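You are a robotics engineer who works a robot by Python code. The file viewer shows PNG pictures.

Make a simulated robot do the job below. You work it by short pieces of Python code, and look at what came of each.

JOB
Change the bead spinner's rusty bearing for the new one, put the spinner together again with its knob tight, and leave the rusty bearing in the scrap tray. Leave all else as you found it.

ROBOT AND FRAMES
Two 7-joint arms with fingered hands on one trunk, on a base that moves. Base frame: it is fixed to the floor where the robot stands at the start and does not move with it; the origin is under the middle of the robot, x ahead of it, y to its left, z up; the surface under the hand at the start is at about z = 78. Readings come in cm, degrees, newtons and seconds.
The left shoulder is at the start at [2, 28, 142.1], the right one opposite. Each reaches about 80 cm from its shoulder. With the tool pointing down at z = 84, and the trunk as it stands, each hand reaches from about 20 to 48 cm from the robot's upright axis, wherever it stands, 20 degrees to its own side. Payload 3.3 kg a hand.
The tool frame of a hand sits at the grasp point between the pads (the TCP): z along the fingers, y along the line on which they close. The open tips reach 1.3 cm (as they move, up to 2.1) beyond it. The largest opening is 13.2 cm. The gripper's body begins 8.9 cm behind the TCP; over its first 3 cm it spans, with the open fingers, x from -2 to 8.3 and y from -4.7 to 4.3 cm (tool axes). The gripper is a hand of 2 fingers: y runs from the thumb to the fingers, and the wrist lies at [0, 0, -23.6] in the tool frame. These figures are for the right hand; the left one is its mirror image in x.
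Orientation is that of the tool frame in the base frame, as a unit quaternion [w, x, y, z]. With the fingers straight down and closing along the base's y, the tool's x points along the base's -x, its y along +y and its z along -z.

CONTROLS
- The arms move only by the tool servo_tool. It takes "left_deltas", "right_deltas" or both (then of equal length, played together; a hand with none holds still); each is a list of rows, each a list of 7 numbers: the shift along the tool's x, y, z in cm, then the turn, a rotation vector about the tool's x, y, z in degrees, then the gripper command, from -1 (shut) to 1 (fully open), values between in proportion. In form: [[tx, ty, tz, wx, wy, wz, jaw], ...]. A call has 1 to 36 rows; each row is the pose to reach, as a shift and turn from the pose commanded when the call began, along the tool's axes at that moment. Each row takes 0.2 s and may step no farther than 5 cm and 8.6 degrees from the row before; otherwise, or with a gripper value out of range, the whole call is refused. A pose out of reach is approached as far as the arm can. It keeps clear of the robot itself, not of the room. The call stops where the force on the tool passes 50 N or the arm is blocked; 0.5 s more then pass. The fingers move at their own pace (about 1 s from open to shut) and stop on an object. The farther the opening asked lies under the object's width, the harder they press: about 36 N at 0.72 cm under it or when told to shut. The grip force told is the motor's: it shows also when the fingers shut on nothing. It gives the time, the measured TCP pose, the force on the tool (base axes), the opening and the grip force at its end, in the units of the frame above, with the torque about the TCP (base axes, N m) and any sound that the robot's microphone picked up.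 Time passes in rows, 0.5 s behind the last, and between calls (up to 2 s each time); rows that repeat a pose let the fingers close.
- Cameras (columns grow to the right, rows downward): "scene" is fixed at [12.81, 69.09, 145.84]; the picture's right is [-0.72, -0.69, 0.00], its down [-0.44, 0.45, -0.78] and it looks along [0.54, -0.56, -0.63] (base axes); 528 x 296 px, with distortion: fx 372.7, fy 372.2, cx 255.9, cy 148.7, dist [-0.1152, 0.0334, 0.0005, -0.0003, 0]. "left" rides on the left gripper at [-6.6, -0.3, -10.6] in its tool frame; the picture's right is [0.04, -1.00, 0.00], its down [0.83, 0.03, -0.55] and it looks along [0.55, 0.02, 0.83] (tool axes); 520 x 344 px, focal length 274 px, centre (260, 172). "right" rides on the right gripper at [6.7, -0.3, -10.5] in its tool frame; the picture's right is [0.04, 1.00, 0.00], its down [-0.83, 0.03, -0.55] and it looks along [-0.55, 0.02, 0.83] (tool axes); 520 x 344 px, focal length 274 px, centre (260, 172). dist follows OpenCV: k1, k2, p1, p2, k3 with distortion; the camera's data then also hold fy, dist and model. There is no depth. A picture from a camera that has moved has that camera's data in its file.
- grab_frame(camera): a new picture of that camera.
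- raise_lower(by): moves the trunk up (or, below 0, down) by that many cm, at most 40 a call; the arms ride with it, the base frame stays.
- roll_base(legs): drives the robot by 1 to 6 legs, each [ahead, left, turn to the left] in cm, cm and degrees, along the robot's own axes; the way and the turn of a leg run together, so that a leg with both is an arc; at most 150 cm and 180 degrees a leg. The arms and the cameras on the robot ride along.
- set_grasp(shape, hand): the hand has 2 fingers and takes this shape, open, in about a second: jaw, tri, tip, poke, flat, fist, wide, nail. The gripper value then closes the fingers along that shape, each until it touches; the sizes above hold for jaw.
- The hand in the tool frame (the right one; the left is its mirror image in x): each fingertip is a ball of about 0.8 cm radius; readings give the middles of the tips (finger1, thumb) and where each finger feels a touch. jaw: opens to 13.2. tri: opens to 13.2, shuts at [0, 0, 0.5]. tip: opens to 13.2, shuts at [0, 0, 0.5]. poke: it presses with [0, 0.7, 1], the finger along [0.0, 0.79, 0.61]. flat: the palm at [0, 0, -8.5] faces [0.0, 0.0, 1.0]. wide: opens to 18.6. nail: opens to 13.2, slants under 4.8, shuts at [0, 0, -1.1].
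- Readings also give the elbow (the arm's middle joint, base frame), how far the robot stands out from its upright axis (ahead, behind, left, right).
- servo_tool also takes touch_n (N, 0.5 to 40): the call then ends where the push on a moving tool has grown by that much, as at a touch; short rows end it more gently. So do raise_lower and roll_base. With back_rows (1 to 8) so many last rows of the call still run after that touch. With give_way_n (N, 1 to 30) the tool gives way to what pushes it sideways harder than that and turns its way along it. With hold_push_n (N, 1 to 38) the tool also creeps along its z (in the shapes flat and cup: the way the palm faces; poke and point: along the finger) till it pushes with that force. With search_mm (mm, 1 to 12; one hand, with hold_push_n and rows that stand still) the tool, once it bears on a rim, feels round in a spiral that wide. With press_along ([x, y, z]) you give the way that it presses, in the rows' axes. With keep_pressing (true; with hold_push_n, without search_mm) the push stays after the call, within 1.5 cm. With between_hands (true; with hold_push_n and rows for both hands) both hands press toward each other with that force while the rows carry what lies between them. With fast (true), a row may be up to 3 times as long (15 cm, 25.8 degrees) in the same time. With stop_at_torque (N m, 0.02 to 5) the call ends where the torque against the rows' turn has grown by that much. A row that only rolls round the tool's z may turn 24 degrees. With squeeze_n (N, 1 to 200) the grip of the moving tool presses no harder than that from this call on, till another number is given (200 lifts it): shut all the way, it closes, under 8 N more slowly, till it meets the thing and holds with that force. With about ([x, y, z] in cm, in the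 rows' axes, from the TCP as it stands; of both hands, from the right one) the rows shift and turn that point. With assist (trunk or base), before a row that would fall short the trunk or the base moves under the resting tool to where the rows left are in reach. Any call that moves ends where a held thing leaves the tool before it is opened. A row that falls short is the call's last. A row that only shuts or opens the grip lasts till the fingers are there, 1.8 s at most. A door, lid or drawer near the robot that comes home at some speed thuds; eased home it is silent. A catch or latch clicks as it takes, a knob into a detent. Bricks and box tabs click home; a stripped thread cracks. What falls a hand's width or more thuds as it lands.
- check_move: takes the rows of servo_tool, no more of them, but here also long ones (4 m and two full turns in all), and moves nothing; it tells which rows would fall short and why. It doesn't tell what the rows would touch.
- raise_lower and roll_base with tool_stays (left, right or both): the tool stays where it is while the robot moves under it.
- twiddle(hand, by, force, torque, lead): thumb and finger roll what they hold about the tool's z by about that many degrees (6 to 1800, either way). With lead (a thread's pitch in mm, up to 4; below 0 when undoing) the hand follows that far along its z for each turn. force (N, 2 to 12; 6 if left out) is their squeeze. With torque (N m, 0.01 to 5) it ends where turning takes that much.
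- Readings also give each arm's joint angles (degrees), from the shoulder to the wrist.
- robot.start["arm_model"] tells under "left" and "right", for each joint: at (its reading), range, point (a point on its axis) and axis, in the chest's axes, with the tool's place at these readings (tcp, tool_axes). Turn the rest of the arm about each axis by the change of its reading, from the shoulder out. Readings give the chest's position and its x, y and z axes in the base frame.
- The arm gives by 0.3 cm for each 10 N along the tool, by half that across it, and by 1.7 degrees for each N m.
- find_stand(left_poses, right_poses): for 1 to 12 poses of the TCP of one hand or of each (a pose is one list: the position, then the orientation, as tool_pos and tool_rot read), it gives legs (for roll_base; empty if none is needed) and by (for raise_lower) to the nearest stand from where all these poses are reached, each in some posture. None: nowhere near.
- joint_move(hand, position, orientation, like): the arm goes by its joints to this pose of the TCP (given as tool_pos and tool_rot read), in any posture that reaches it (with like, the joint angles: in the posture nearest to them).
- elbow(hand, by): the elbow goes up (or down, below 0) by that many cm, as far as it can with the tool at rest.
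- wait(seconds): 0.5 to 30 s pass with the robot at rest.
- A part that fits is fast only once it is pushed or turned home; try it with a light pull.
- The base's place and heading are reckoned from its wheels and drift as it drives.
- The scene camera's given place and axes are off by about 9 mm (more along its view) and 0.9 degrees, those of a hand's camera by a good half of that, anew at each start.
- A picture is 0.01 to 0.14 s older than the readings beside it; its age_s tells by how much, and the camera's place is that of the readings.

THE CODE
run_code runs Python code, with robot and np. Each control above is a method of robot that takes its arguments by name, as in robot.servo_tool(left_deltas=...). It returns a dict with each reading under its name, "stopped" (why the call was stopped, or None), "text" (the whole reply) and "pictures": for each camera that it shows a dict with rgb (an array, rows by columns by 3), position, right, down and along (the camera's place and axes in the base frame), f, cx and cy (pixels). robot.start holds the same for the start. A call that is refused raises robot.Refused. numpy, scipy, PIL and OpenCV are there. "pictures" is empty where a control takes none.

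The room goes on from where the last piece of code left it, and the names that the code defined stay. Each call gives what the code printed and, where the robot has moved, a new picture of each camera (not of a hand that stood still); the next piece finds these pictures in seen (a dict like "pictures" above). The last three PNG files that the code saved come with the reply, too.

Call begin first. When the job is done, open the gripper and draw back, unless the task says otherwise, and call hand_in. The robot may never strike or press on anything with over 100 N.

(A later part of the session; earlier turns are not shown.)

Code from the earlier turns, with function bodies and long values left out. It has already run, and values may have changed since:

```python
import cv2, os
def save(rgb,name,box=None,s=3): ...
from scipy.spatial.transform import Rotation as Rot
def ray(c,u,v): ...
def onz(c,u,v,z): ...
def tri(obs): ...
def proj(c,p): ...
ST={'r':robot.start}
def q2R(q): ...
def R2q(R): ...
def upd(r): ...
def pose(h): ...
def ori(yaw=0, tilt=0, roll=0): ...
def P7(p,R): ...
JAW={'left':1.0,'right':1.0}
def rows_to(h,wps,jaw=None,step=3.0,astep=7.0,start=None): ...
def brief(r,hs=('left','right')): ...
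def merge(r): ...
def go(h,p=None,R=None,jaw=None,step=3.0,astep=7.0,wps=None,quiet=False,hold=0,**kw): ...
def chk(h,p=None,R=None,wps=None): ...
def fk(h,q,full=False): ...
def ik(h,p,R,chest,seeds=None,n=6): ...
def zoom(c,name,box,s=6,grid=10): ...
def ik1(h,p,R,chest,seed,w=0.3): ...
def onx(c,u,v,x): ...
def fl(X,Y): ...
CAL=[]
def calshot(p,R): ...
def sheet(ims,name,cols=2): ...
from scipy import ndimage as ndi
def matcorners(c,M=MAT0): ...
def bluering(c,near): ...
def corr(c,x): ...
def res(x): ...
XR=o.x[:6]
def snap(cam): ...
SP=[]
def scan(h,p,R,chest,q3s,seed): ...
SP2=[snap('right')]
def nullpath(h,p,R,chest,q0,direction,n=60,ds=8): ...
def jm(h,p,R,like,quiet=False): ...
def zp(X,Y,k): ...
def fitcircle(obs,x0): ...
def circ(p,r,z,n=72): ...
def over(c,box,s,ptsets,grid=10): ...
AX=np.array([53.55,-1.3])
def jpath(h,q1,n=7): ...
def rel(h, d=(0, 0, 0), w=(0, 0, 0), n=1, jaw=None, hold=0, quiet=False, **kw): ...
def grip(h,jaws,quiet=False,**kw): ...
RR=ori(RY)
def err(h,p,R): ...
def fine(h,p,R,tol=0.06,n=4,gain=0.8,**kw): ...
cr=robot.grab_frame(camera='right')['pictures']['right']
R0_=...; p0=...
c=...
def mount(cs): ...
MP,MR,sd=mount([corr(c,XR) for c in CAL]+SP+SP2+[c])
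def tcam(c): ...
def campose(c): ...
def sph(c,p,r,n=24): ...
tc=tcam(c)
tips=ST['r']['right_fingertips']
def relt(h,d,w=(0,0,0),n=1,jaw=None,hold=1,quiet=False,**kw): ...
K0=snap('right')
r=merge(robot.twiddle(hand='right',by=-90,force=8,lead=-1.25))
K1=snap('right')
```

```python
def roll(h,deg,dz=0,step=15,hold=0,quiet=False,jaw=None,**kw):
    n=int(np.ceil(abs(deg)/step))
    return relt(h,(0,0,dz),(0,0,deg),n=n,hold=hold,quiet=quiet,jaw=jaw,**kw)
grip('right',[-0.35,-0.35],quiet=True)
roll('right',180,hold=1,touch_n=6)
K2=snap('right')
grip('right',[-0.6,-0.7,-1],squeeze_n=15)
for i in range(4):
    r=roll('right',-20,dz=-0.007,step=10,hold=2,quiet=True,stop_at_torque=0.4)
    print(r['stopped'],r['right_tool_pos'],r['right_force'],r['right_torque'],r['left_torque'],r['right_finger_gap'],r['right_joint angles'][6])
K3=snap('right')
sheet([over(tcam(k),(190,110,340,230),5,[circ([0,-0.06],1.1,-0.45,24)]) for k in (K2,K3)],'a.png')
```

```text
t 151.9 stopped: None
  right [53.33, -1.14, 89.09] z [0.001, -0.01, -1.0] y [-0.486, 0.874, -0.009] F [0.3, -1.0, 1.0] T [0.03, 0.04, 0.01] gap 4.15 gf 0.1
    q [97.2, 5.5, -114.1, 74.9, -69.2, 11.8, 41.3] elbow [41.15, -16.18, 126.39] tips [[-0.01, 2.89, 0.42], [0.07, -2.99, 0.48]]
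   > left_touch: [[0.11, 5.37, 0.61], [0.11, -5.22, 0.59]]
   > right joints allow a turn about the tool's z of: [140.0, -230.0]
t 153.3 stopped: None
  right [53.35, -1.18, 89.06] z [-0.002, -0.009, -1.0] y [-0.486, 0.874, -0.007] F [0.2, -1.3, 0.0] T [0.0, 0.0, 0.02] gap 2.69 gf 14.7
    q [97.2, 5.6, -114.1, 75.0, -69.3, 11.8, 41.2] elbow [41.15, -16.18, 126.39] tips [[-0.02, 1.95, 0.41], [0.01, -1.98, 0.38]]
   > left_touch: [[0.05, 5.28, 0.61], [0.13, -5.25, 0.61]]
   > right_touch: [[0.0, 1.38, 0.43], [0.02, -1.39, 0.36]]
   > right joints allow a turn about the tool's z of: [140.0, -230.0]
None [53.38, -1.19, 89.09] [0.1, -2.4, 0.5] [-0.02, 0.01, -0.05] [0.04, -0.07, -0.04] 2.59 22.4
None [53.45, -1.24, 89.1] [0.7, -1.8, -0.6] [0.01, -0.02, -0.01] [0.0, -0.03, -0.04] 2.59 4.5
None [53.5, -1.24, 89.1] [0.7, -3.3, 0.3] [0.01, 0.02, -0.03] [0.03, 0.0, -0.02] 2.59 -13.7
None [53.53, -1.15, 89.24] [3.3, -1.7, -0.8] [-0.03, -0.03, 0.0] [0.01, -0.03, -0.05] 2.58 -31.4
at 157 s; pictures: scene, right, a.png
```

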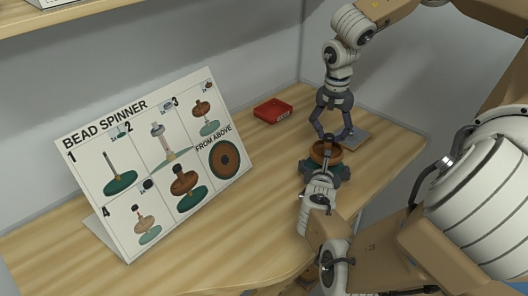

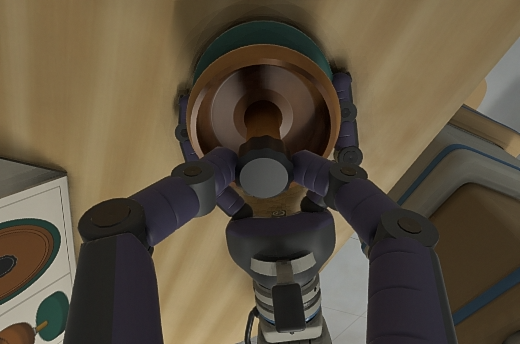

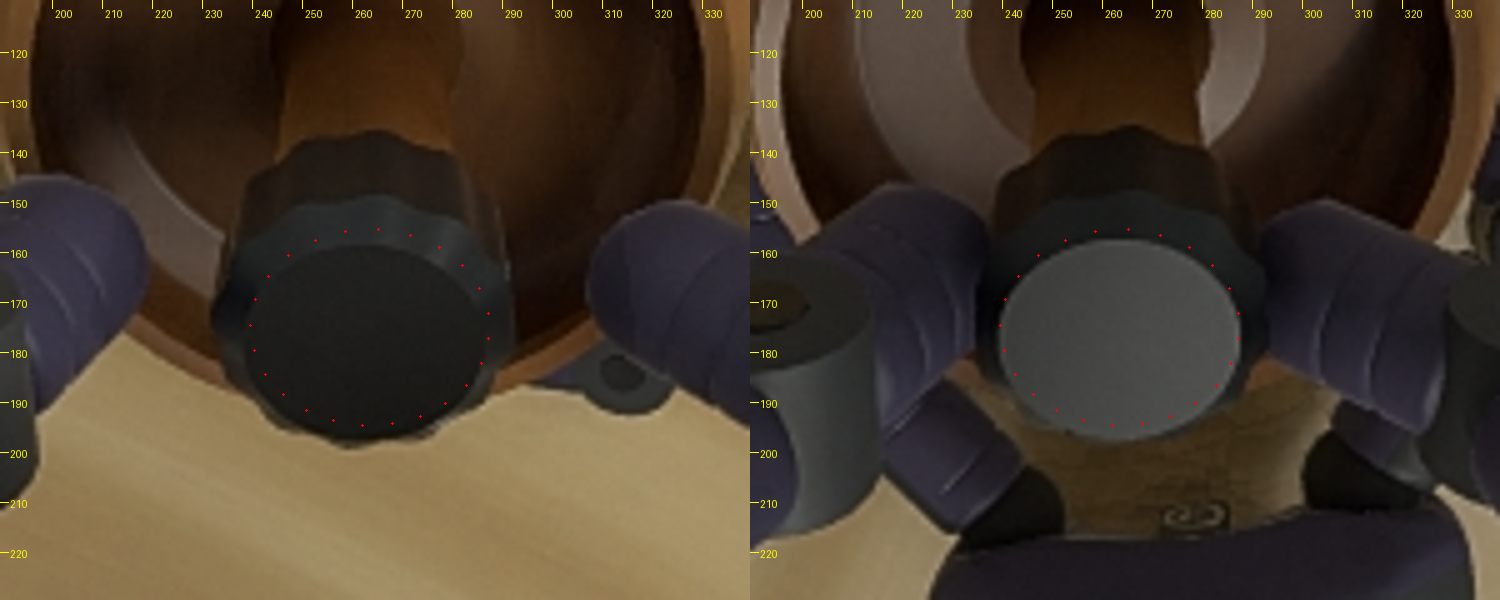

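```python
TURN=170
def short(r,h='right'): print('  ',r['stopped'] or '',r[h+'_tool_pos'],'F',r[h+'_force'],'T',r[h+'_torque'],'LF',r['left_force'],'gap',r[h+'_finger_gap'],'q7',r[h+'_joint angles'][6],[l for l in r['text'].split('\n') if 'sound' in l or 'short' in l or 'heard' in l])
def pulltest():
    r0=relt('right',(0,0,0),hold=3,quiet=True);short(r0)
    r=relt('right',(0,0,-0.3),n=3,hold=3,quiet=True);short(r)
    on=r['right_force'][2]-r0['right_force'][2]<-2 or r['right_force'][2]<-3
    if on: short(relt('right',(0,0,0.3),n=2,hold=3,quiet=True))
    return on
r=roll('right',-100,dz=-0.035,quiet=True,stop_at_torque=0.3);short(r);TURN+=100
print(pulltest())
K4=snap('right')
over(tcam(K4),(190,110,340,230),5,[circ([0,-0.06],1.1,-0.45,24)]).save('a.png')
```

```text
[53.47, -0.86, 89.16] F [2.5, 1.0, 1.0] T [-0.02, -0.01, 0.01] LF [0.0, -1.3, 1.5] gap 2.53 q7 -130.1 []
    [53.46, -0.86, 89.15] F [2.1, 0.2, -0.5] T [-0.01, -0.04, -0.02] LF [0.0, -1.1, 0.7] gap 2.53 q7 -130.3 []
    [53.45, -0.94, 89.18] F [3.2, 1.1, -6.2] T [0.0, -0.01, -0.05] LF [0.1, -0.2, 1.9] gap 2.44 q7 -130.2 []
    [53.46, -0.93, 89.13] F [3.0, 1.3, -3.5] T [0.0, 0.0, 0.01] LF [0.6, -1.5, 1.7] gap 2.44 q7 -130.3 []
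True
at 162 s; pictures: scene, right, a.png
```

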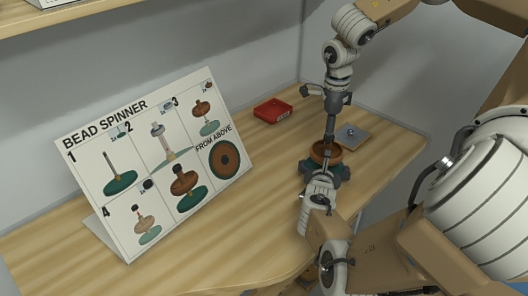

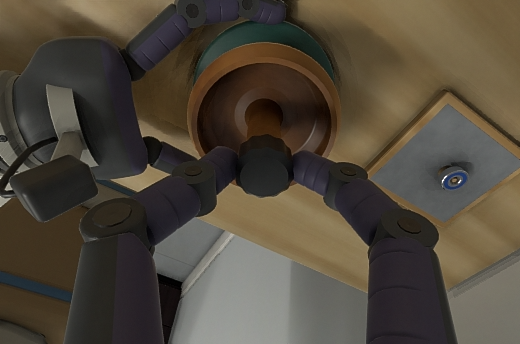

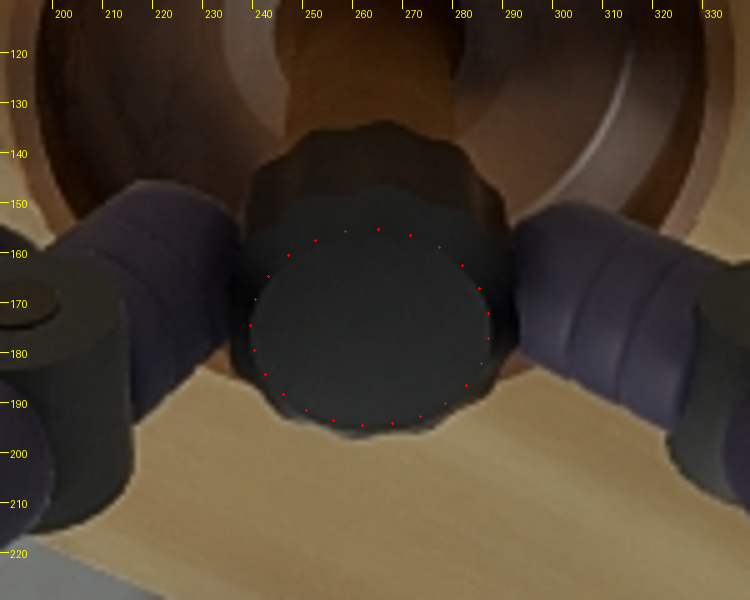

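```python
def stroke(deg=240,pitch=0.125):
    global TURN
    short(grip('right',[-0.35,-0.35,-0.35],quiet=True))
    short(roll('right',deg,step=20,hold=1,quiet=True))
    k=snap('right')
    short(grip('right',[-0.6,-0.7,-1],squeeze_n=12,quiet=True))
    r=roll('right',-deg,dz=-pitch*deg/360,quiet=True,stop_at_torque=0.3);short(r);TURN+=deg
    on=pulltest();print('turned',TURN,'on',on)
    return on,k
ks=[]
for i in range(2):
    on,k=stroke();ks+=[k,snap('right')]
    if not on: break
sheet([over(tcam(k),(190,110,340,230),5,[circ([0,-0.06],1.1,-0.45,24)]) for k in ks],'a.png')
```

```text
[53.42, -0.96, 89.13] F [0.6, -0.5, -0.8] T [-0.01, 0.01, 0.05] LF [1.2, -1.1, 1.6] gap 4.38 q7 -130.4 []
    [53.37, -1.11, 89.27] F [-0.4, 0.1, 1.0] T [-0.02, -0.02, -0.03] LF [0.3, -0.3, 0.9] gap 4.4 q7 99.6 []
    [53.37, -1.13, 89.3] F [0.6, -0.6, -0.5] T [0.0, 0.02, -0.02] LF [0.9, 0.4, 1.1] gap 2.57 q7 99.5 []
    [53.37, -1.16, 89.42] F [1.6, 2.1, 1.9] T [0.01, 0.06, -0.02] LF [0.4, -1.3, 1.1] gap 2.55 q7 -131.3 []
    [53.37, -1.16, 89.42] F [1.3, 1.3, 1.0] T [-0.02, -0.02, -0.01] LF [0.0, -0.3, 1.6] gap 2.55 q7 -131.2 []
    [53.42, -1.03, 89.41] F [2.7, 2.4, -3.8] T [0.05, 0.02, -0.01] LF [-0.5, -1.4, 0.9] gap 2.56 q7 -131.0 []
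    [53.31, -1.13, 89.35] F [0.8, 0.8, -0.1] T [0.0, 0.0, -0.01] LF [0.0, -0.2, 1.6] gap 2.56 q7 -131.2 []
turned 510 on True
    [53.29, -1.16, 89.34] F [-0.1, -0.4, -0.4] T [-0.02, -0.01, -0.01] LF [0.0, -1.1, 1.8] gap 4.43 q7 -131.2 []
    [53.33, -1.13, 89.38] F [-0.6, 0.1, -0.4] T [-0.02, 0.05, -0.02] LF [0.3, -0.5, 2.1] gap 4.43 q7 98.7 []
    [53.33, -1.09, 89.37] F [0.9, 0.9, 0.0] T [0.04, 0.0, 0.05] LF [1.3, -0.5, 1.5] gap 2.72 q7 98.5 []
    [53.28, -1.07, 89.3] F [-0.2, 1.5, 0.6] T [0.01, -0.01, -0.04] LF [0.2, -1.0, 2.0] gap 2.51 q7 -131.7 []
    [53.28, -1.08, 89.31] F [-1.4, 1.3, 1.2] T [0.02, -0.01, -0.04] LF [0.5, -0.3, 3.1] gap 2.51 q7 -131.4 []
    [53.48, -1.0, 89.35] F [-0.2, 0.5, -7.1] T [0.02, -0.03, -0.04] LF [-0.5, -0.5, 2.3] gap 2.49 q7 -131.2 []
    [53.36, -1.12, 89.44] F [0.1, 1.0, 0.7] T [0.0, -0.02, -0.07] LF [0.3, -0.9, 2.2] gap 2.5 q7 -131.3 []
turned 750 on True
at 189 s; pictures: scene, a.png
```

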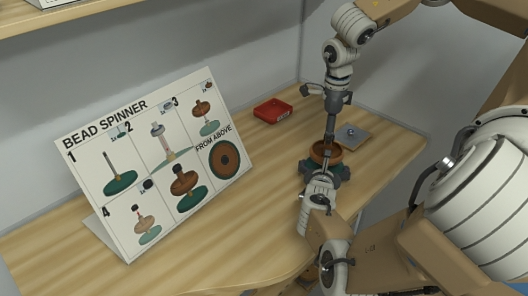

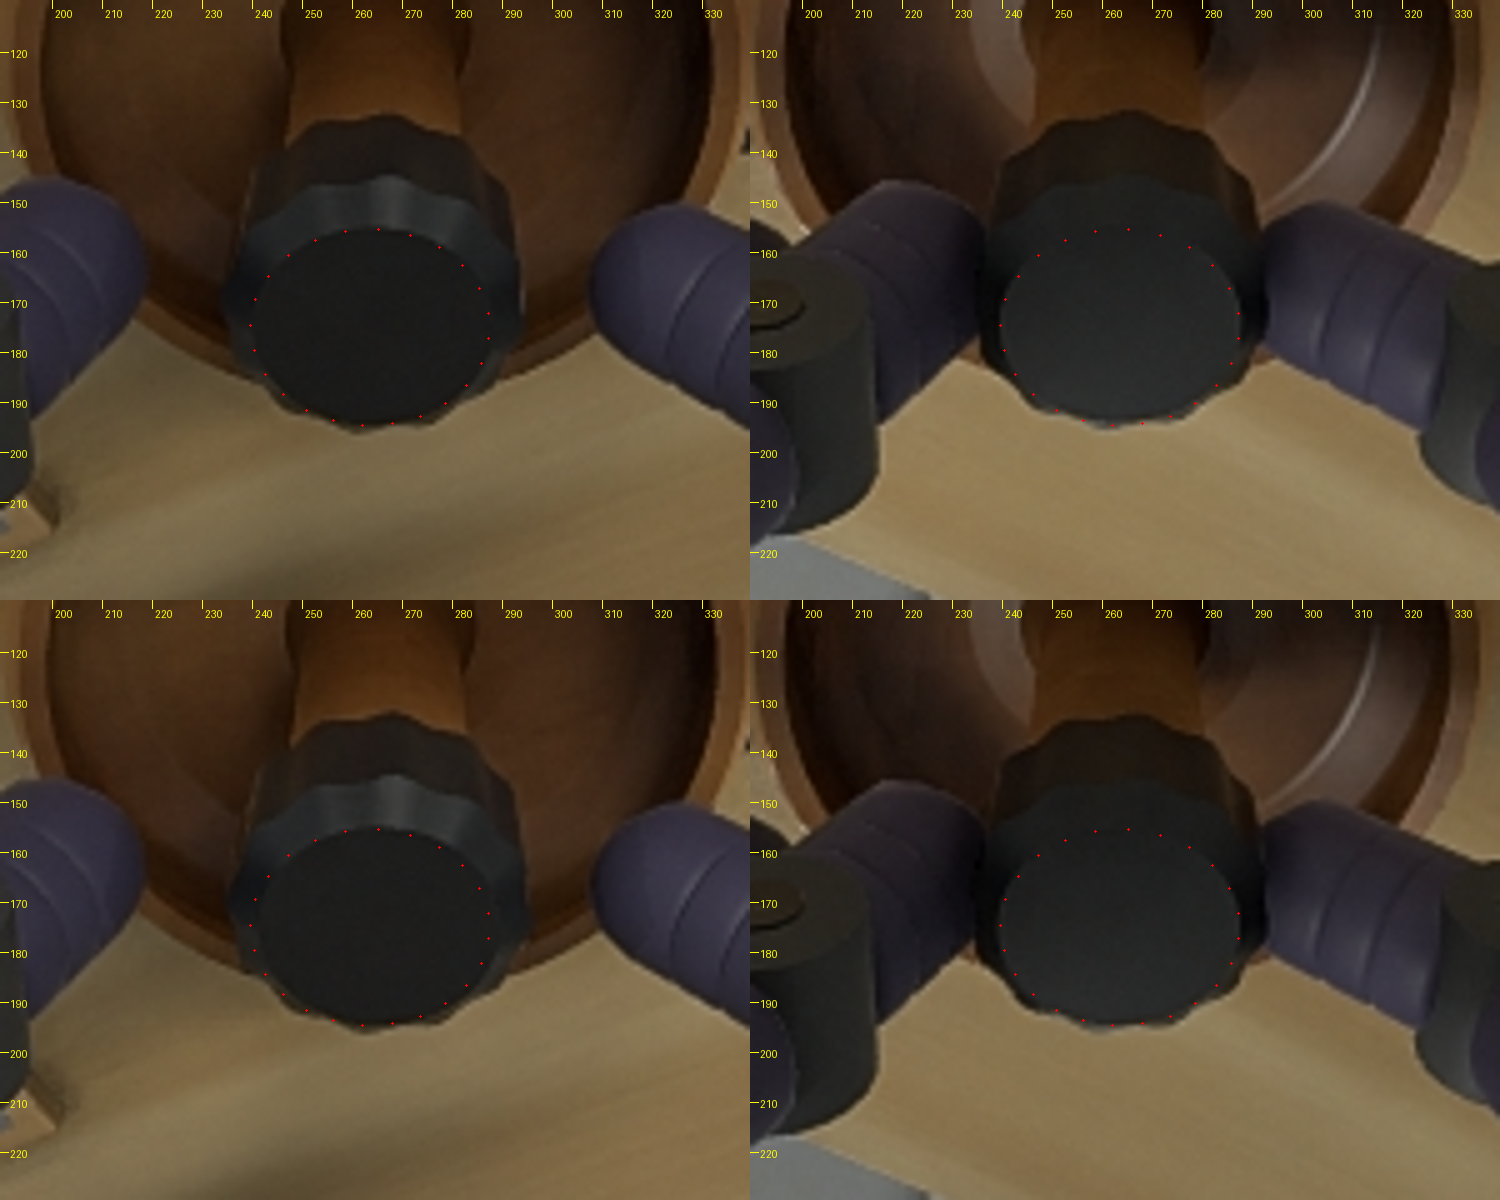

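```python
ks=[]
for i in range(4):
    on,k=stroke();ks.append(snap('right'))
    if not on: break
sheet([over(tcam(k),(190,110,340,230),5,[circ([0,-0.06],1.1,-0.45,24)]) for k in ks],'a.png')
```

```text
[53.34, -1.14, 89.41] F [0.0, 1.0, 0.1] T [-0.02, -0.01, 0.01] LF [0.6, -0.7, 1.7] gap 4.37 q7 -131.3 []
    [53.42, -1.12, 89.34] F [-0.1, 0.1, -0.3] T [-0.01, 0.0, -0.01] LF [0.7, 0.3, 2.1] gap 4.38 q7 100.4 []
    [53.44, -1.07, 89.29] F [0.3, 1.1, -0.3] T [0.02, -0.04, -0.02] LF [0.8, -0.6, 2.3] gap 2.7 q7 100.4 []
    [53.31, -1.17, 89.39] F [1.0, -0.1, -1.4] T [0.0, 0.02, -0.03] LF [0.5, -1.3, 2.9] gap 2.42 q7 -130.2 []
    [53.3, -1.16, 89.38] F [1.0, 0.4, -1.8] T [0.02, 0.01, -0.02] LF [0.2, -0.1, 2.2] gap 2.51 q7 -130.0 []
    [53.54, -1.1, 89.47] F [1.1, 1.2, -6.6] T [0.03, -0.01, 0.01] LF [0.1, 0.4, 3.4] gap 2.51 q7 -129.9 []
    [53.44, -1.13, 89.47] F [2.1, -0.9, -0.2] T [-0.01, -0.03, -0.04] LF [0.9, -0.3, 3.2] gap 2.53 q7 -129.8 []
turned 990 on True
    [53.4, -1.12, 89.44] F [-0.4, 0.2, -0.9] T [0.01, -0.01, 0.03] LF [1.2, 0.2, 1.9] gap 4.29 q7 -129.9 []
    [53.35, -1.05, 89.5] F [-0.1, 0.0, 0.5] T [0.01, 0.0, -0.01] LF [1.6, -2.0, 3.5] gap 4.3 q7 99.7 []
    [53.41, -1.13, 89.46] F [0.1, 0.8, -0.1] T [0.02, -0.01, 0.0] LF [-0.1, 0.4, 4.2] gap 2.65 q7 99.3 []
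    [53.22, -1.05, 89.54] F [0.7, 0.9, 1.1] T [0.01, 0.01, -0.03] LF [0.6, -0.2, 2.7] gap 2.5 q7 -130.6 []
    [53.22, -1.05, 89.55] F [0.2, 1.4, 1.5] T [0.01, -0.03, 0.0] LF [1.3, -0.9, 3.2] gap 2.5 q7 -130.4 []
    [53.27, -1.13, 89.78] F [0.1, 0.6, 0.2] T [0.02, 0.04, -0.03] LF [0.6, -0.7, 3.8] gap 2.52 q7 -130.3 []
turned 1230 on False
at 213 s; pictures: scene, right, a.png
```

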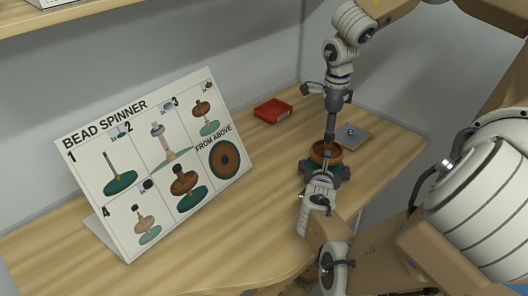

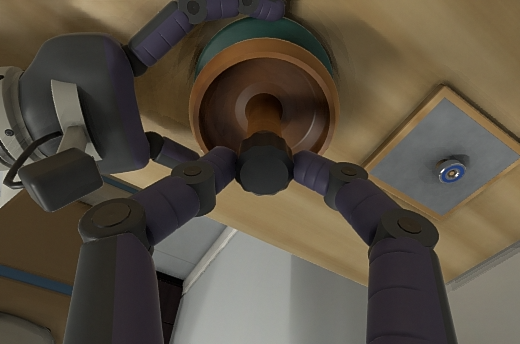

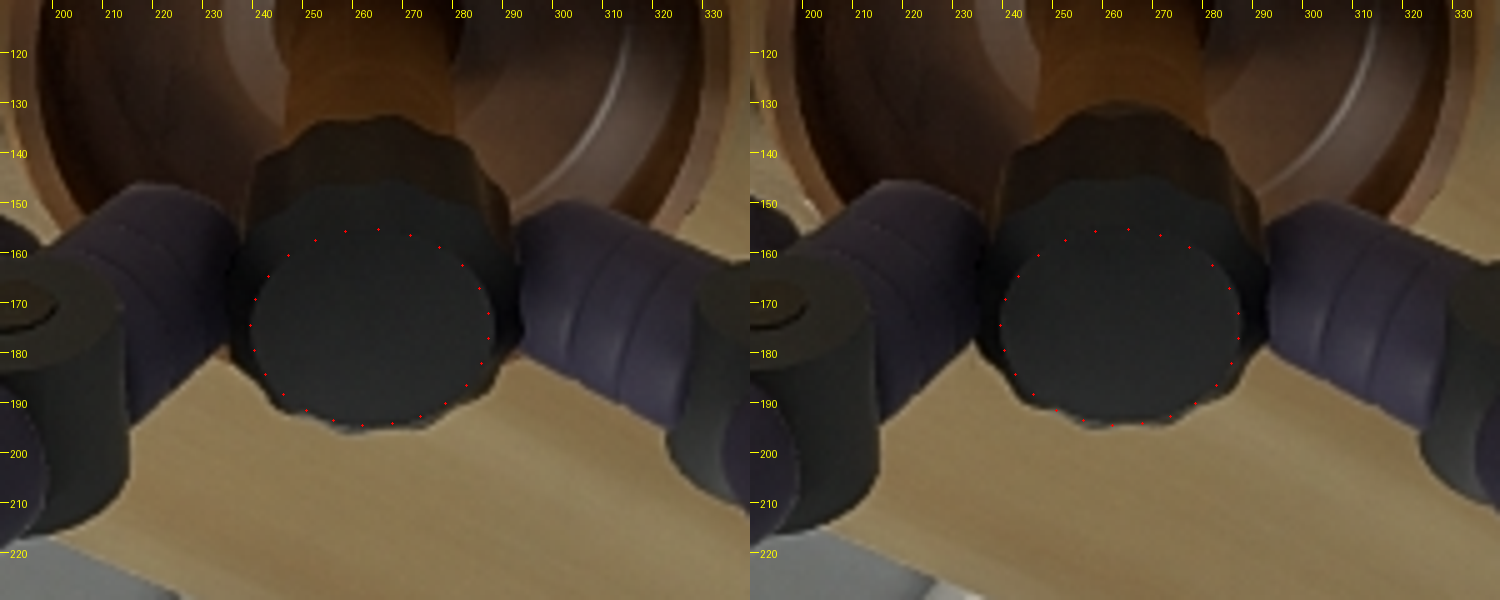

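```python
KOFF=pose('right')[0].copy()
relt('right',(0,0,-1.0),n=5,touch_n=4)
relt('right',(0,0,-2.5),n=5,touch_n=4)
c=snap('right');zoom(c,'a.png',(180,60,350,220),6)
```

```text
t 214.7 stopped: None
  right [53.55, -1.13, 90.96] z [-0.004, -0.009, -1.0] y [0.486, -0.874, 0.006] F [0.0, -0.7, -0.2] T [-0.03, -0.02, 0.0] gap 2.45 gf 12.2
    q [107.4, 2.4, -128.0, 79.9, -56.1, 22.4, -130.5] elbow [40.76, -15.09, 130.58] tips [[0.04, 1.97, 0.52], [0.0, -1.86, 0.38]]
   > left_touch: [[0.08, 5.28, 0.58], [0.08, -5.34, 0.58]]
   > right_touch: [[0.09, 1.33, 0.38], [-0.04, -1.37, 0.36]]
   > right joints allow a turn about the tool's z of: [320.0, -50.0]
t 216.2 stopped: None
  right [53.43, -0.91, 93.4] z [-0.004, -0.009, -1.0] y [0.486, -0.874, 0.006] F [-0.9, -0.1, -0.8] T [0.0, 0.02, 0.02] gap 2.45 gf 12.3
    q [110.5, 2.8, -126.7, 81.2, -57.8, 24.5, -130.1] elbow [40.2, -15.34, 132.17] tips [[0.04, 1.97, 0.52], [0.0, -1.86, 0.38]]
   > left_touch: [[0.09, 5.34, 0.54], [0.06, -5.37, 0.61]]
   > right_touch: [[0.0, 1.32, 0.42], [-0.05, -1.35, 0.36]]
   > right joints allow a turn about the tool's z of: [310.0, -50.0]
at 216 s; pictures: scene, right, a.png
```

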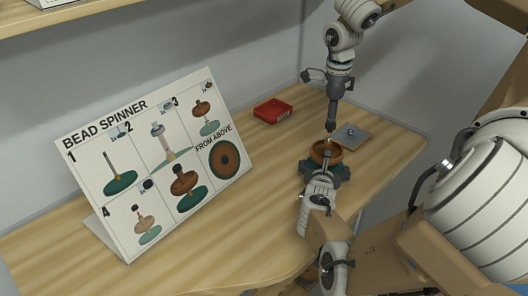

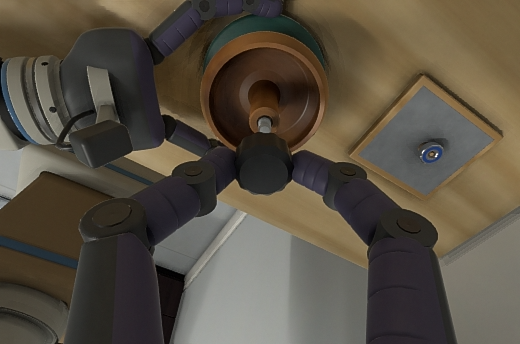

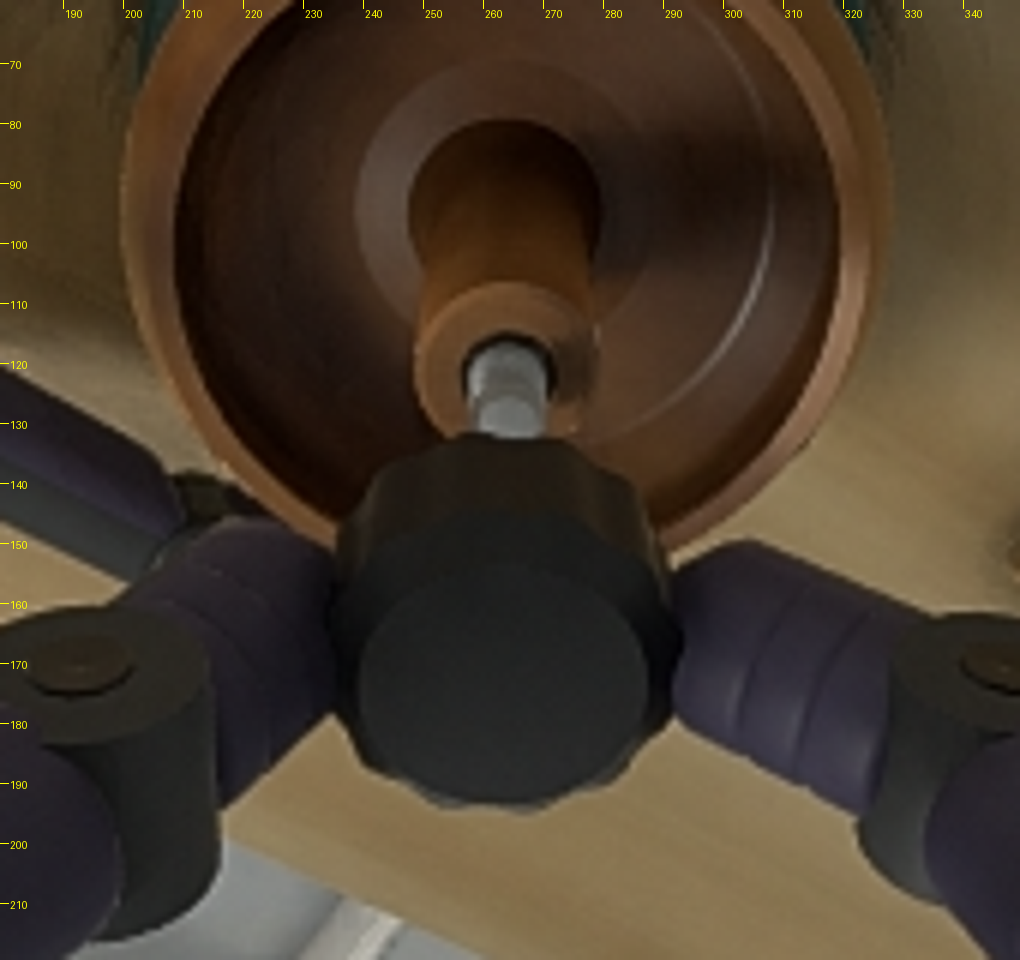

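```python
KP=np.array([61.0,-8.7]);RK=ori(135)
chk('right',wps=[([*KP,93],RK),([*KP,79.4],RK)])
go('right',[*KP,93],RK)
go('right',[*KP,80.5],RK,step=1.5,touch_n=4)
r=rel('right',(0,0,-1.6),n=10,hold=0,touch_n=2.5)
```

```text
every row is in reach
right fingertips at the last pose, as now bent (base frame): [[59.7, -10.2, 78.8], [62.4, -7.5, 79.0]]
t 219.1 stopped: None
  right [60.91, -8.91, 92.88] z [-0.0, -0.006, -1.0] y [-0.707, -0.707, 0.005] F [-0.9, 0.4, 1.2] T [-0.01, -0.05, 0.0] gap 2.45 gf 12.2
    q [101.2, 4.7, -124.4, 49.7, -69.9, 28.8, -87.7] elbow [41.01, -16.29, 127.46] tips [[0.04, 1.97, 0.52], [0.0, -1.86, 0.38]]
   > left_touch: [[0.09, 5.37, 0.57], [0.14, -5.48, 0.65]]
   > right_touch: [[-0.01, 1.31, 0.4], [-0.03, -1.41, 0.44]]
   > right joints allow a turn about the tool's z of: [270.0, -100.0]
t 225.2 stopped: None
  right [61.12, -8.69, 80.6] z [0.003, 0.003, -1.0] y [-0.7, -0.714, -0.004] F [0.3, 0.6, 0.0] T [0.0, 0.0, 0.01] gap 2.45 gf 12.4
    q [82.4, -3.8, -134.5, 27.9, -57.2, 32.4, -90.4] elbow [40.37, -12.34, 117.98] tips [[0.04, 1.97, 0.52], [0.0, -1.86, 0.38]]
   > left_touch: [[0.11, 5.33, 0.59], [0.06, -5.5, 0.57]]
   > right_touch: [[-0.04, 1.38, 0.39], [0.01, -1.37, 0.44]]
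   > right joints allow a turn about the tool's z of: [270.0, -90.0]
t 227.7 stopped: stopped in row 10 (right hand): the force on the tool changed by as much as was asked; the commanded pose now lies on the row's line, as far along as the tool got
  right [61.24, -8.48, 79.34] z [0.003, 0.003, -1.0] y [-0.7, -0.714, -0.004] F [-0.5, 0.4, 1.7] T [-0.03, 0.02, 0.0] gap 2.45 gf 12.0
    q [80.0, -5.8, -139.8, 24.0, -53.6, 36.6, -88.0] elbow [40.15, -11.41, 116.63] tips [[-0.01, 1.8, 0.43], [0.0, -1.86, 0.38]]
   > left_touch: [[0.15, 5.24, 0.6], [0.08, -5.48, 0.64]]
   > right_touch: [[-0.06, 1.32, 0.39], [-0.01, -1.36, 0.41]]
   > right joints allow a turn about the tool's z of: [260.0, -90.0]
   > stopped in row 10 (right hand): the force on the tool changed by as much as was asked; the commanded pose now lies on the row's line, as far along as the tool got
at 228 s; pictures: scene, right
```

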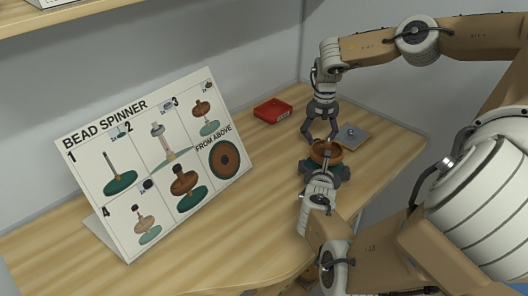

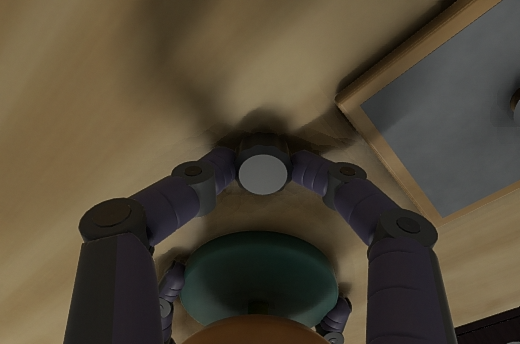

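```python
KPOSE=pose('right');KPIC=snap('right')
grip('right',[-0.55,-0.45,-0.35,-0.35],quiet=True)
rel('right',(0,0,4),n=4)
c=snap('right');KPIC2=c
go('right',wps=[([*KP,92],RK),([*AX,92],RR)],hold=1)
H=[snap('right')]
go('right',[*AX,92],ori(30),hold=1);H.append(snap('right'))
go('right',[*AX,92],ori(-60),hold=1);H.append(snap('right'))
sheet([zoom(k,None,(215,85,315,185),7) for k in H+[c]],'a.png')
```

```text
t 231.2 stopped: None
  right [61.22, -8.78, 83.26] z [0.007, 0.006, -1.0] y [-0.706, -0.708, -0.009] F [0.9, 0.1, 0.1] T [0.0, -0.01, -0.01] gap 4.42 gf 0.1
    q [87.0, 0.3, -127.5, 36.2, -61.7, 26.7, -90.8] elbow [41.02, -13.99, 120.52] tips [[0.05, 3.01, 0.52], [0.07, -2.97, 0.37]]
   > left_touch: [[0.16, 5.27, 0.61], [0.09, -5.38, 0.61]]
   > right joints allow a turn about the tool's z of: [280.0, -100.0]
t 233.6 stopped: None
  right [53.54, -1.25, 92.14] z [-0.003, 0.002, -1.0] y [-0.864, -0.504, 0.002] F [0.5, -0.5, 0.3] T [-0.02, 0.01, 0.01] gap 4.42 gf 0.1
    q [101.0, 6.6, -113.3, 76.6, -70.5, 14.9, -49.7] elbow [41.32, -16.82, 128.25] tips [[0.05, 3.01, 0.52], [0.07, -2.97, 0.37]]
   > left_touch: [[0.23, 5.31, 0.69], [0.12, -5.55, 0.62]]
   > right joints allow a turn about the tool's z of: [230.0, -140.0]
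t 236.9 stopped: None
  right [53.44, -1.17, 91.89] z [-0.002, -0.001, -1.0] y [-0.495, 0.869, 0.001] F [0.5, -0.4, 0.6] T [-0.03, 0.02, 0.01] gap 4.42 gf 0.1
    q [101.1, 6.5, -112.9, 76.7, -71.1, 14.8, 40.9] elbow [41.15, -16.96, 128.17] tips [[0.05, 3.01, 0.52], [0.07, -2.97, 0.37]]
   > left_touch: [[0.09, 5.32, 0.56], [0.11, -5.39, 0.58]]
   > right joints allow a turn about the tool's z of: [130.0, -230.0]
t 240.1 stopped: None
  right [53.42, -1.16, 92.02] z [-0.003, -0.001, -1.0] y [0.866, 0.5, -0.003] F [-0.7, 0.3, -0.6] T [-0.02, 0.03, -0.01] gap 4.42 gf 0.0
    q [101.8, 6.4, -114.4, 77.1, -69.8, 15.6, 131.1] elbow [41.0, -16.74, 128.54] tips [[0.05, 3.01, 0.52], [0.07, -2.97, 0.37]]
   > left_touch: [[0.09, 5.3, 0.64], [0.14, -5.4, 0.63]]
   > right joints allow a turn about the tool's z of: [50.0, -320.0]
at 240 s; pictures: scene, right, a.png
```

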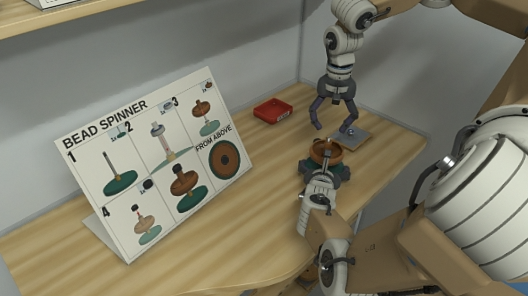

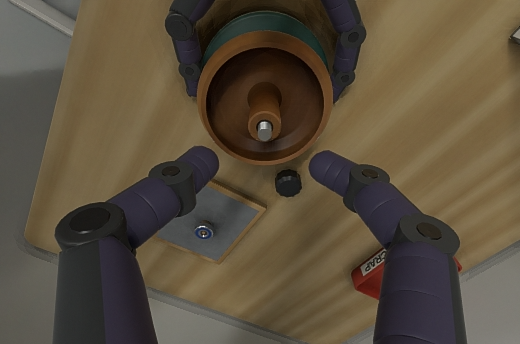

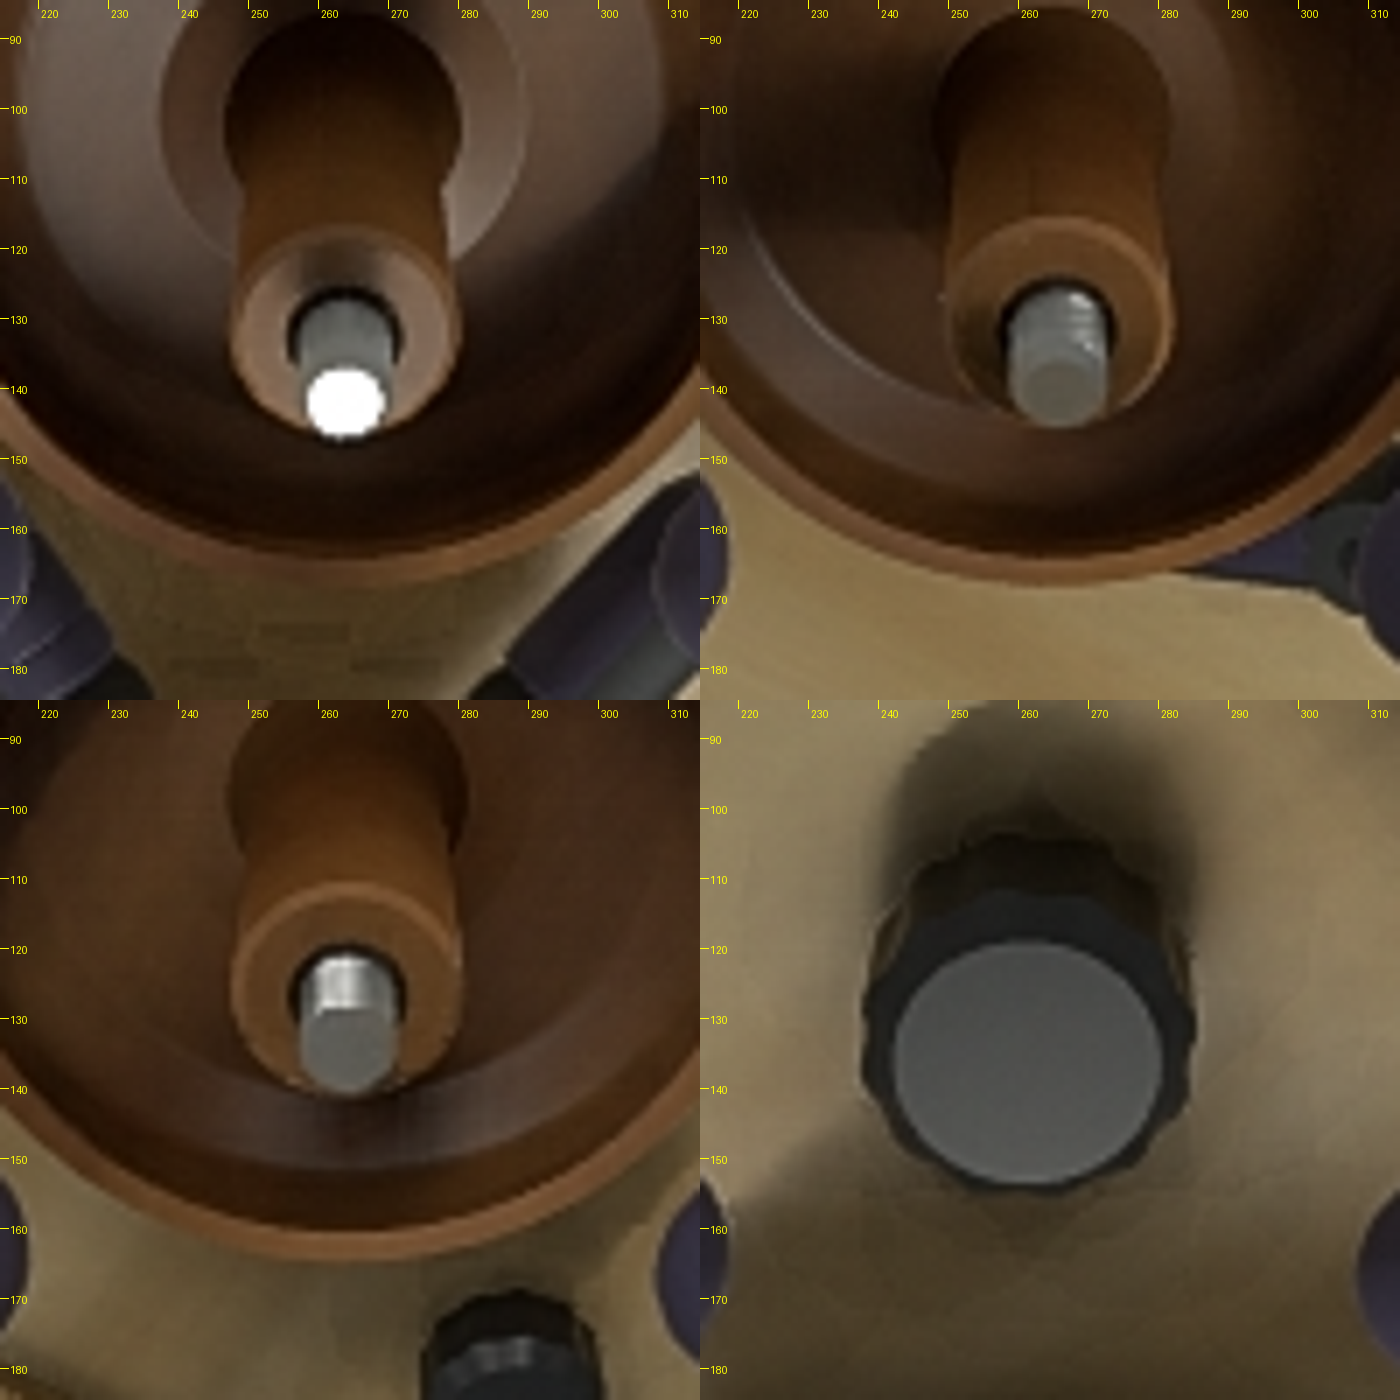

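```python
def zq(X,Y,k,x0=215,y0=85,s=7,w=700,h=700): return (x0+(X-w*(k%2))/s-.5,y0+(Y-h*(k//2))/s-.5)
print('shaft top',tri([(H[0],*zq(345,402,0)),(H[1],*zq(1057,392,1)),(H[2],*zq(348,1056,2))]))
print('hub top',tri([(H[0],*zq(346,329,0)),(H[1],*zq(1058,320,1)),(H[2],*zq(347,988,2))]))
print('knob',onz(KPIC2,*zq(1028,1062,3),79.8))
for k in H: print(campose(k)[0],k['pose'][0])
```

```text
shaft top (array([53.49, -1.22, 88.83]), [0.04, 0.08, 0.06])
hub top (array([53.48, -1.22, 87.48]), [0.03, 0.06, 0.05])
knob [61.38 -8.77 79.8 ]
[53.54 -1.36 92.06] [53.54 -1.25 92.14]
[53.53 -1.34 92.03] [53.44 -1.17 91.89]
[53.63 -1.4  91.98] [53.42 -1.16 92.02]
at 240 s; pictures: none, as the robot has not moved
```

```python
AX=np.array([53.5,-1.25])
go('right',[*AX,92],ori(30),quiet=True)
go('right',[*AX,91],RR,quiet=True,jaw=-0.45)
go('right',[*AX,87.1],RR,step=.8,touch_n=4,hold=1)
c=snap('right');tc=tcam(c);print(campose(c)[0])
zt=campose(c)[0][2]
over(tc,(205,130,325,230),9,[circ([0,-0.05],0.925,zt-87.5,24),circ([0,-0.05],0.33,zt-88.85,16)]).save('a.png')
```

```text
t 247.9 stopped: None
  right [53.4, -1.22, 87.15] z [-0.0, -0.004, -1.0] y [-0.865, -0.502, 0.002] F [-1.0, -0.4, 0.2] T [-0.01, 0.02, 0.03] gap 3.56 gf 0.0
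    q [101.1, 2.1, -128.2, 76.6, -55.2, 18.0, -43.4] elbow [40.93, -15.02, 127.75] tips [[-0.04, 2.6, 0.51], [0.0, -2.71, 0.57]]
   > left_touch: [[0.1, 5.26, 0.61], [0.08, -5.41, 0.62]]
   > right joints allow a turn about the tool's z of: [230.0, -140.0]
[53.35 -1.4  87.09]
at 248 s; pictures: scene, right, a.png
```

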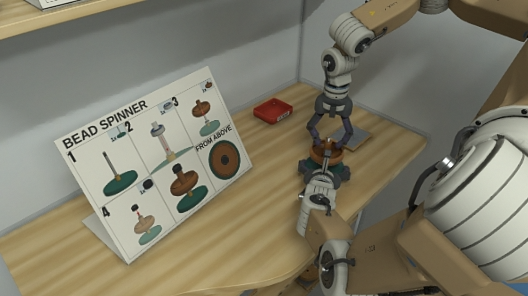

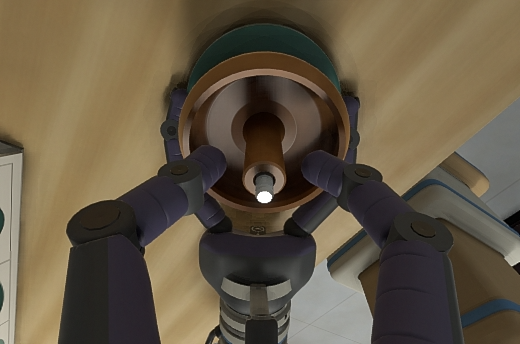

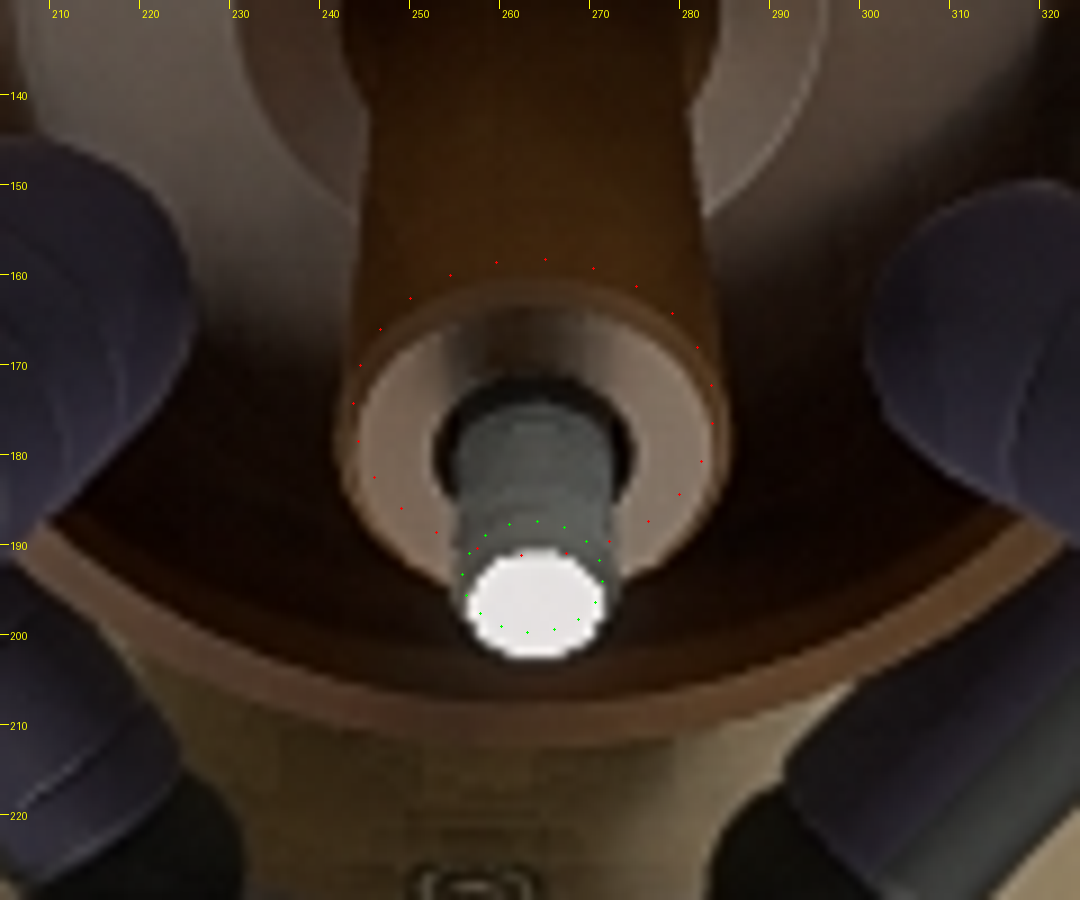

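```python
relt('right',(-0.17,0,0),quiet=True)
grip('right',[-0.6,-0.7,-0.8,-1],squeeze_n=18)
BG=snap('right');BPOSE=pose('right');print(campose(BG)[0])
r=rel('right',(0,0,2),n=8,touch_n=6,hold=2)
BG2=snap('right');BL2=snap('left')
sheet([zoom(k,None,(170,90,360,230),4) for k in (BG,BG2)],'a.png')
```

```text
t 250.2 stopped: None
  right [53.33, -1.13, 87.16] z [-0.003, -0.005, -1.0] y [-0.865, -0.502, 0.005] F [0.5, -0.2, 0.6] T [0.01, 0.03, 0.01] gap 1.89 gf 18.3
    q [101.2, 2.1, -128.0, 77.0, -55.3, 17.8, -43.0] elbow [40.9, -14.98, 128.0] tips [[-0.04, 1.5, 0.39], [0.0, -1.43, 0.42]]
   > left_touch: [[0.08, 5.31, 0.63], [0.03, -5.37, 0.54]]
   > right_touch: [[0.04, 0.98, 0.41], [-0.01, -0.97, 0.36]]
   > right joints allow a turn about the tool's z of: [230.0, -140.0]
[53.29 -1.31 87.24]
t 252.4 stopped: None
  right [53.45, -0.93, 89.13] z [-0.0, -0.004, -1.0] y [-0.865, -0.502, 0.002] F [-0.6, 0.7, -1.9] T [0.0, 0.03, 0.02] gap 1.89 gf 18.1
    q [103.7, 2.6, -126.8, 78.4, -56.8, 19.3, -42.7] elbow [41.17, -15.01, 128.95] tips [[-0.04, 1.5, 0.39], [0.0, -1.43, 0.42]]
   > left_touch: [[0.11, 5.33, 0.56], [0.09, -5.37, 0.51]]
   > right_touch: [[-0.01, 0.97, 0.45], [0.01, -1.02, 0.29]]
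   > right joints allow a turn about the tool's z of: [230.0, -140.0]
at 252 s; pictures: scene, right, a.png
```

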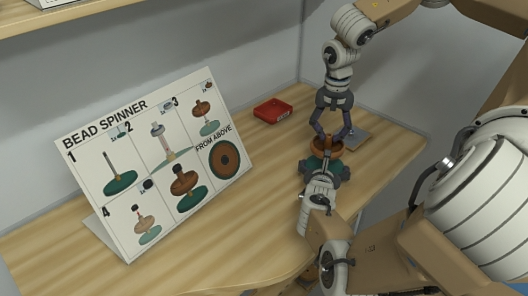

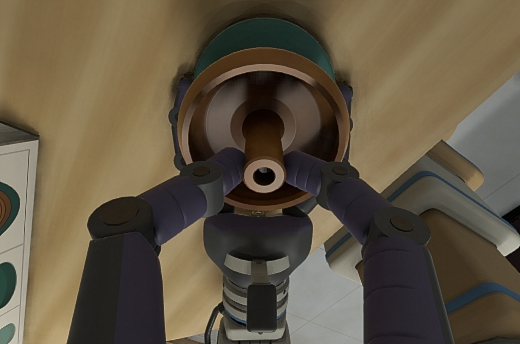

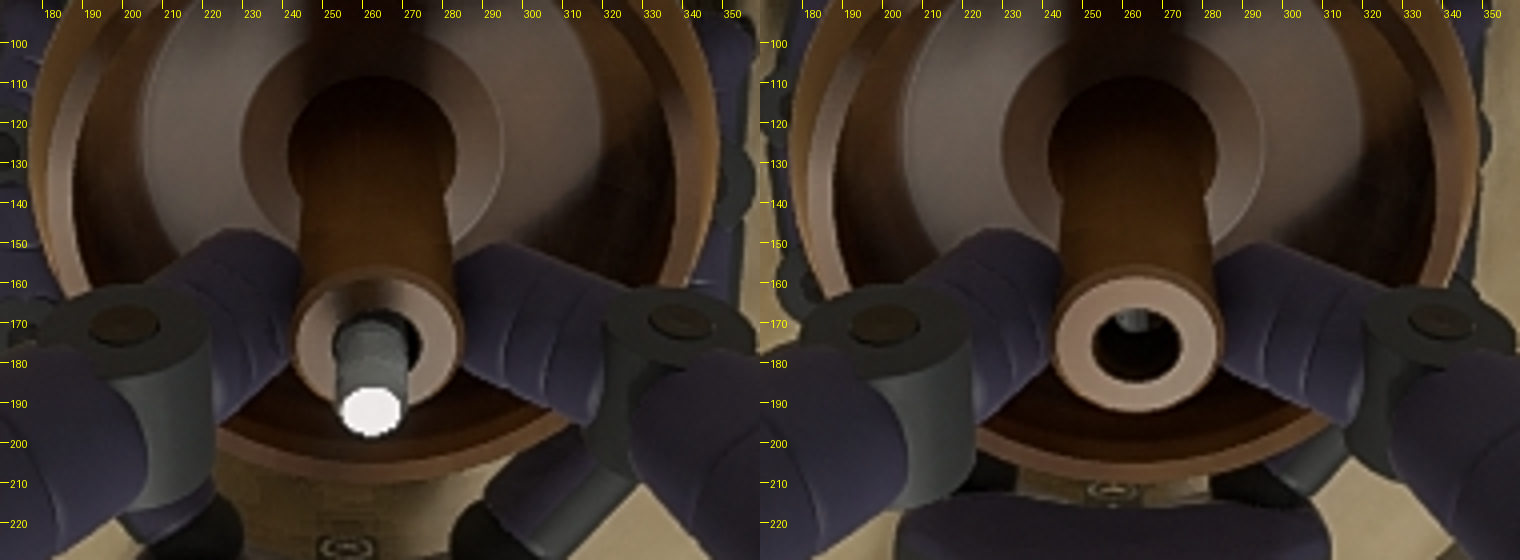

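```python
r=rel('right',(0,0,3.5),n=10,touch_n=6,hold=2)
BL3=snap('left')
if not r['stopped']:
    r=rel('right',(0,0,3.5),n=10,touch_n=6,hold=2)
BL4=snap('left');BG3=snap('right');print(campose(BG3)[0])
sheet([zoom(k,None,(100,0,420,260),3,20) for k in (BL3,BL4)],'a.png')
```

```text
t 255.0 stopped: None
  right [53.39, -1.11, 92.74] z [-0.0, -0.004, -1.0] y [-0.865, -0.502, 0.002] F [-0.4, -0.1, -0.4] T [-0.01, -0.01, 0.0] gap 1.89 gf 17.7
    q [108.4, 3.7, -124.6, 80.7, -59.6, 22.1, -42.4] elbow [40.71, -15.77, 131.41] tips [[-0.04, 1.5, 0.39], [0.0, -1.43, 0.42]]
   > left_touch: [[0.07, 5.25, 0.67], [0.08, -5.36, 0.44]]
   > right_touch: [[-0.04, 1.1, 0.39], [0.06, -1.0, 0.4]]
   > right joints allow a turn about the tool's z of: [220.0, -140.0]
t 257.6 stopped: None
  right [53.33, -1.07, 96.12] z [-0.003, -0.005, -1.0] y [-0.865, -0.502, 0.005] F [0.2, 0.0, -1.2] T [0.0, -0.02, -0.02] gap 1.89 gf 18.1
    q [112.7, 4.6, -122.8, 82.2, -62.3, 25.3, -42.5] elbow [39.79, -15.91, 133.68] tips [[-0.04, 1.5, 0.39], [0.0, -1.43, 0.42]]
   > left_touch: [[0.17, 5.25, 0.64], [0.08, -5.47, 0.55]]
   > right_touch: [[0.03, 1.01, 0.3], [0.06, -1.0, 0.35]]
   > right joints allow a turn about the tool's z of: [220.0, -140.0]
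[53.31 -1.21 96.26]
at 258 s; pictures: scene, right, a.png
```

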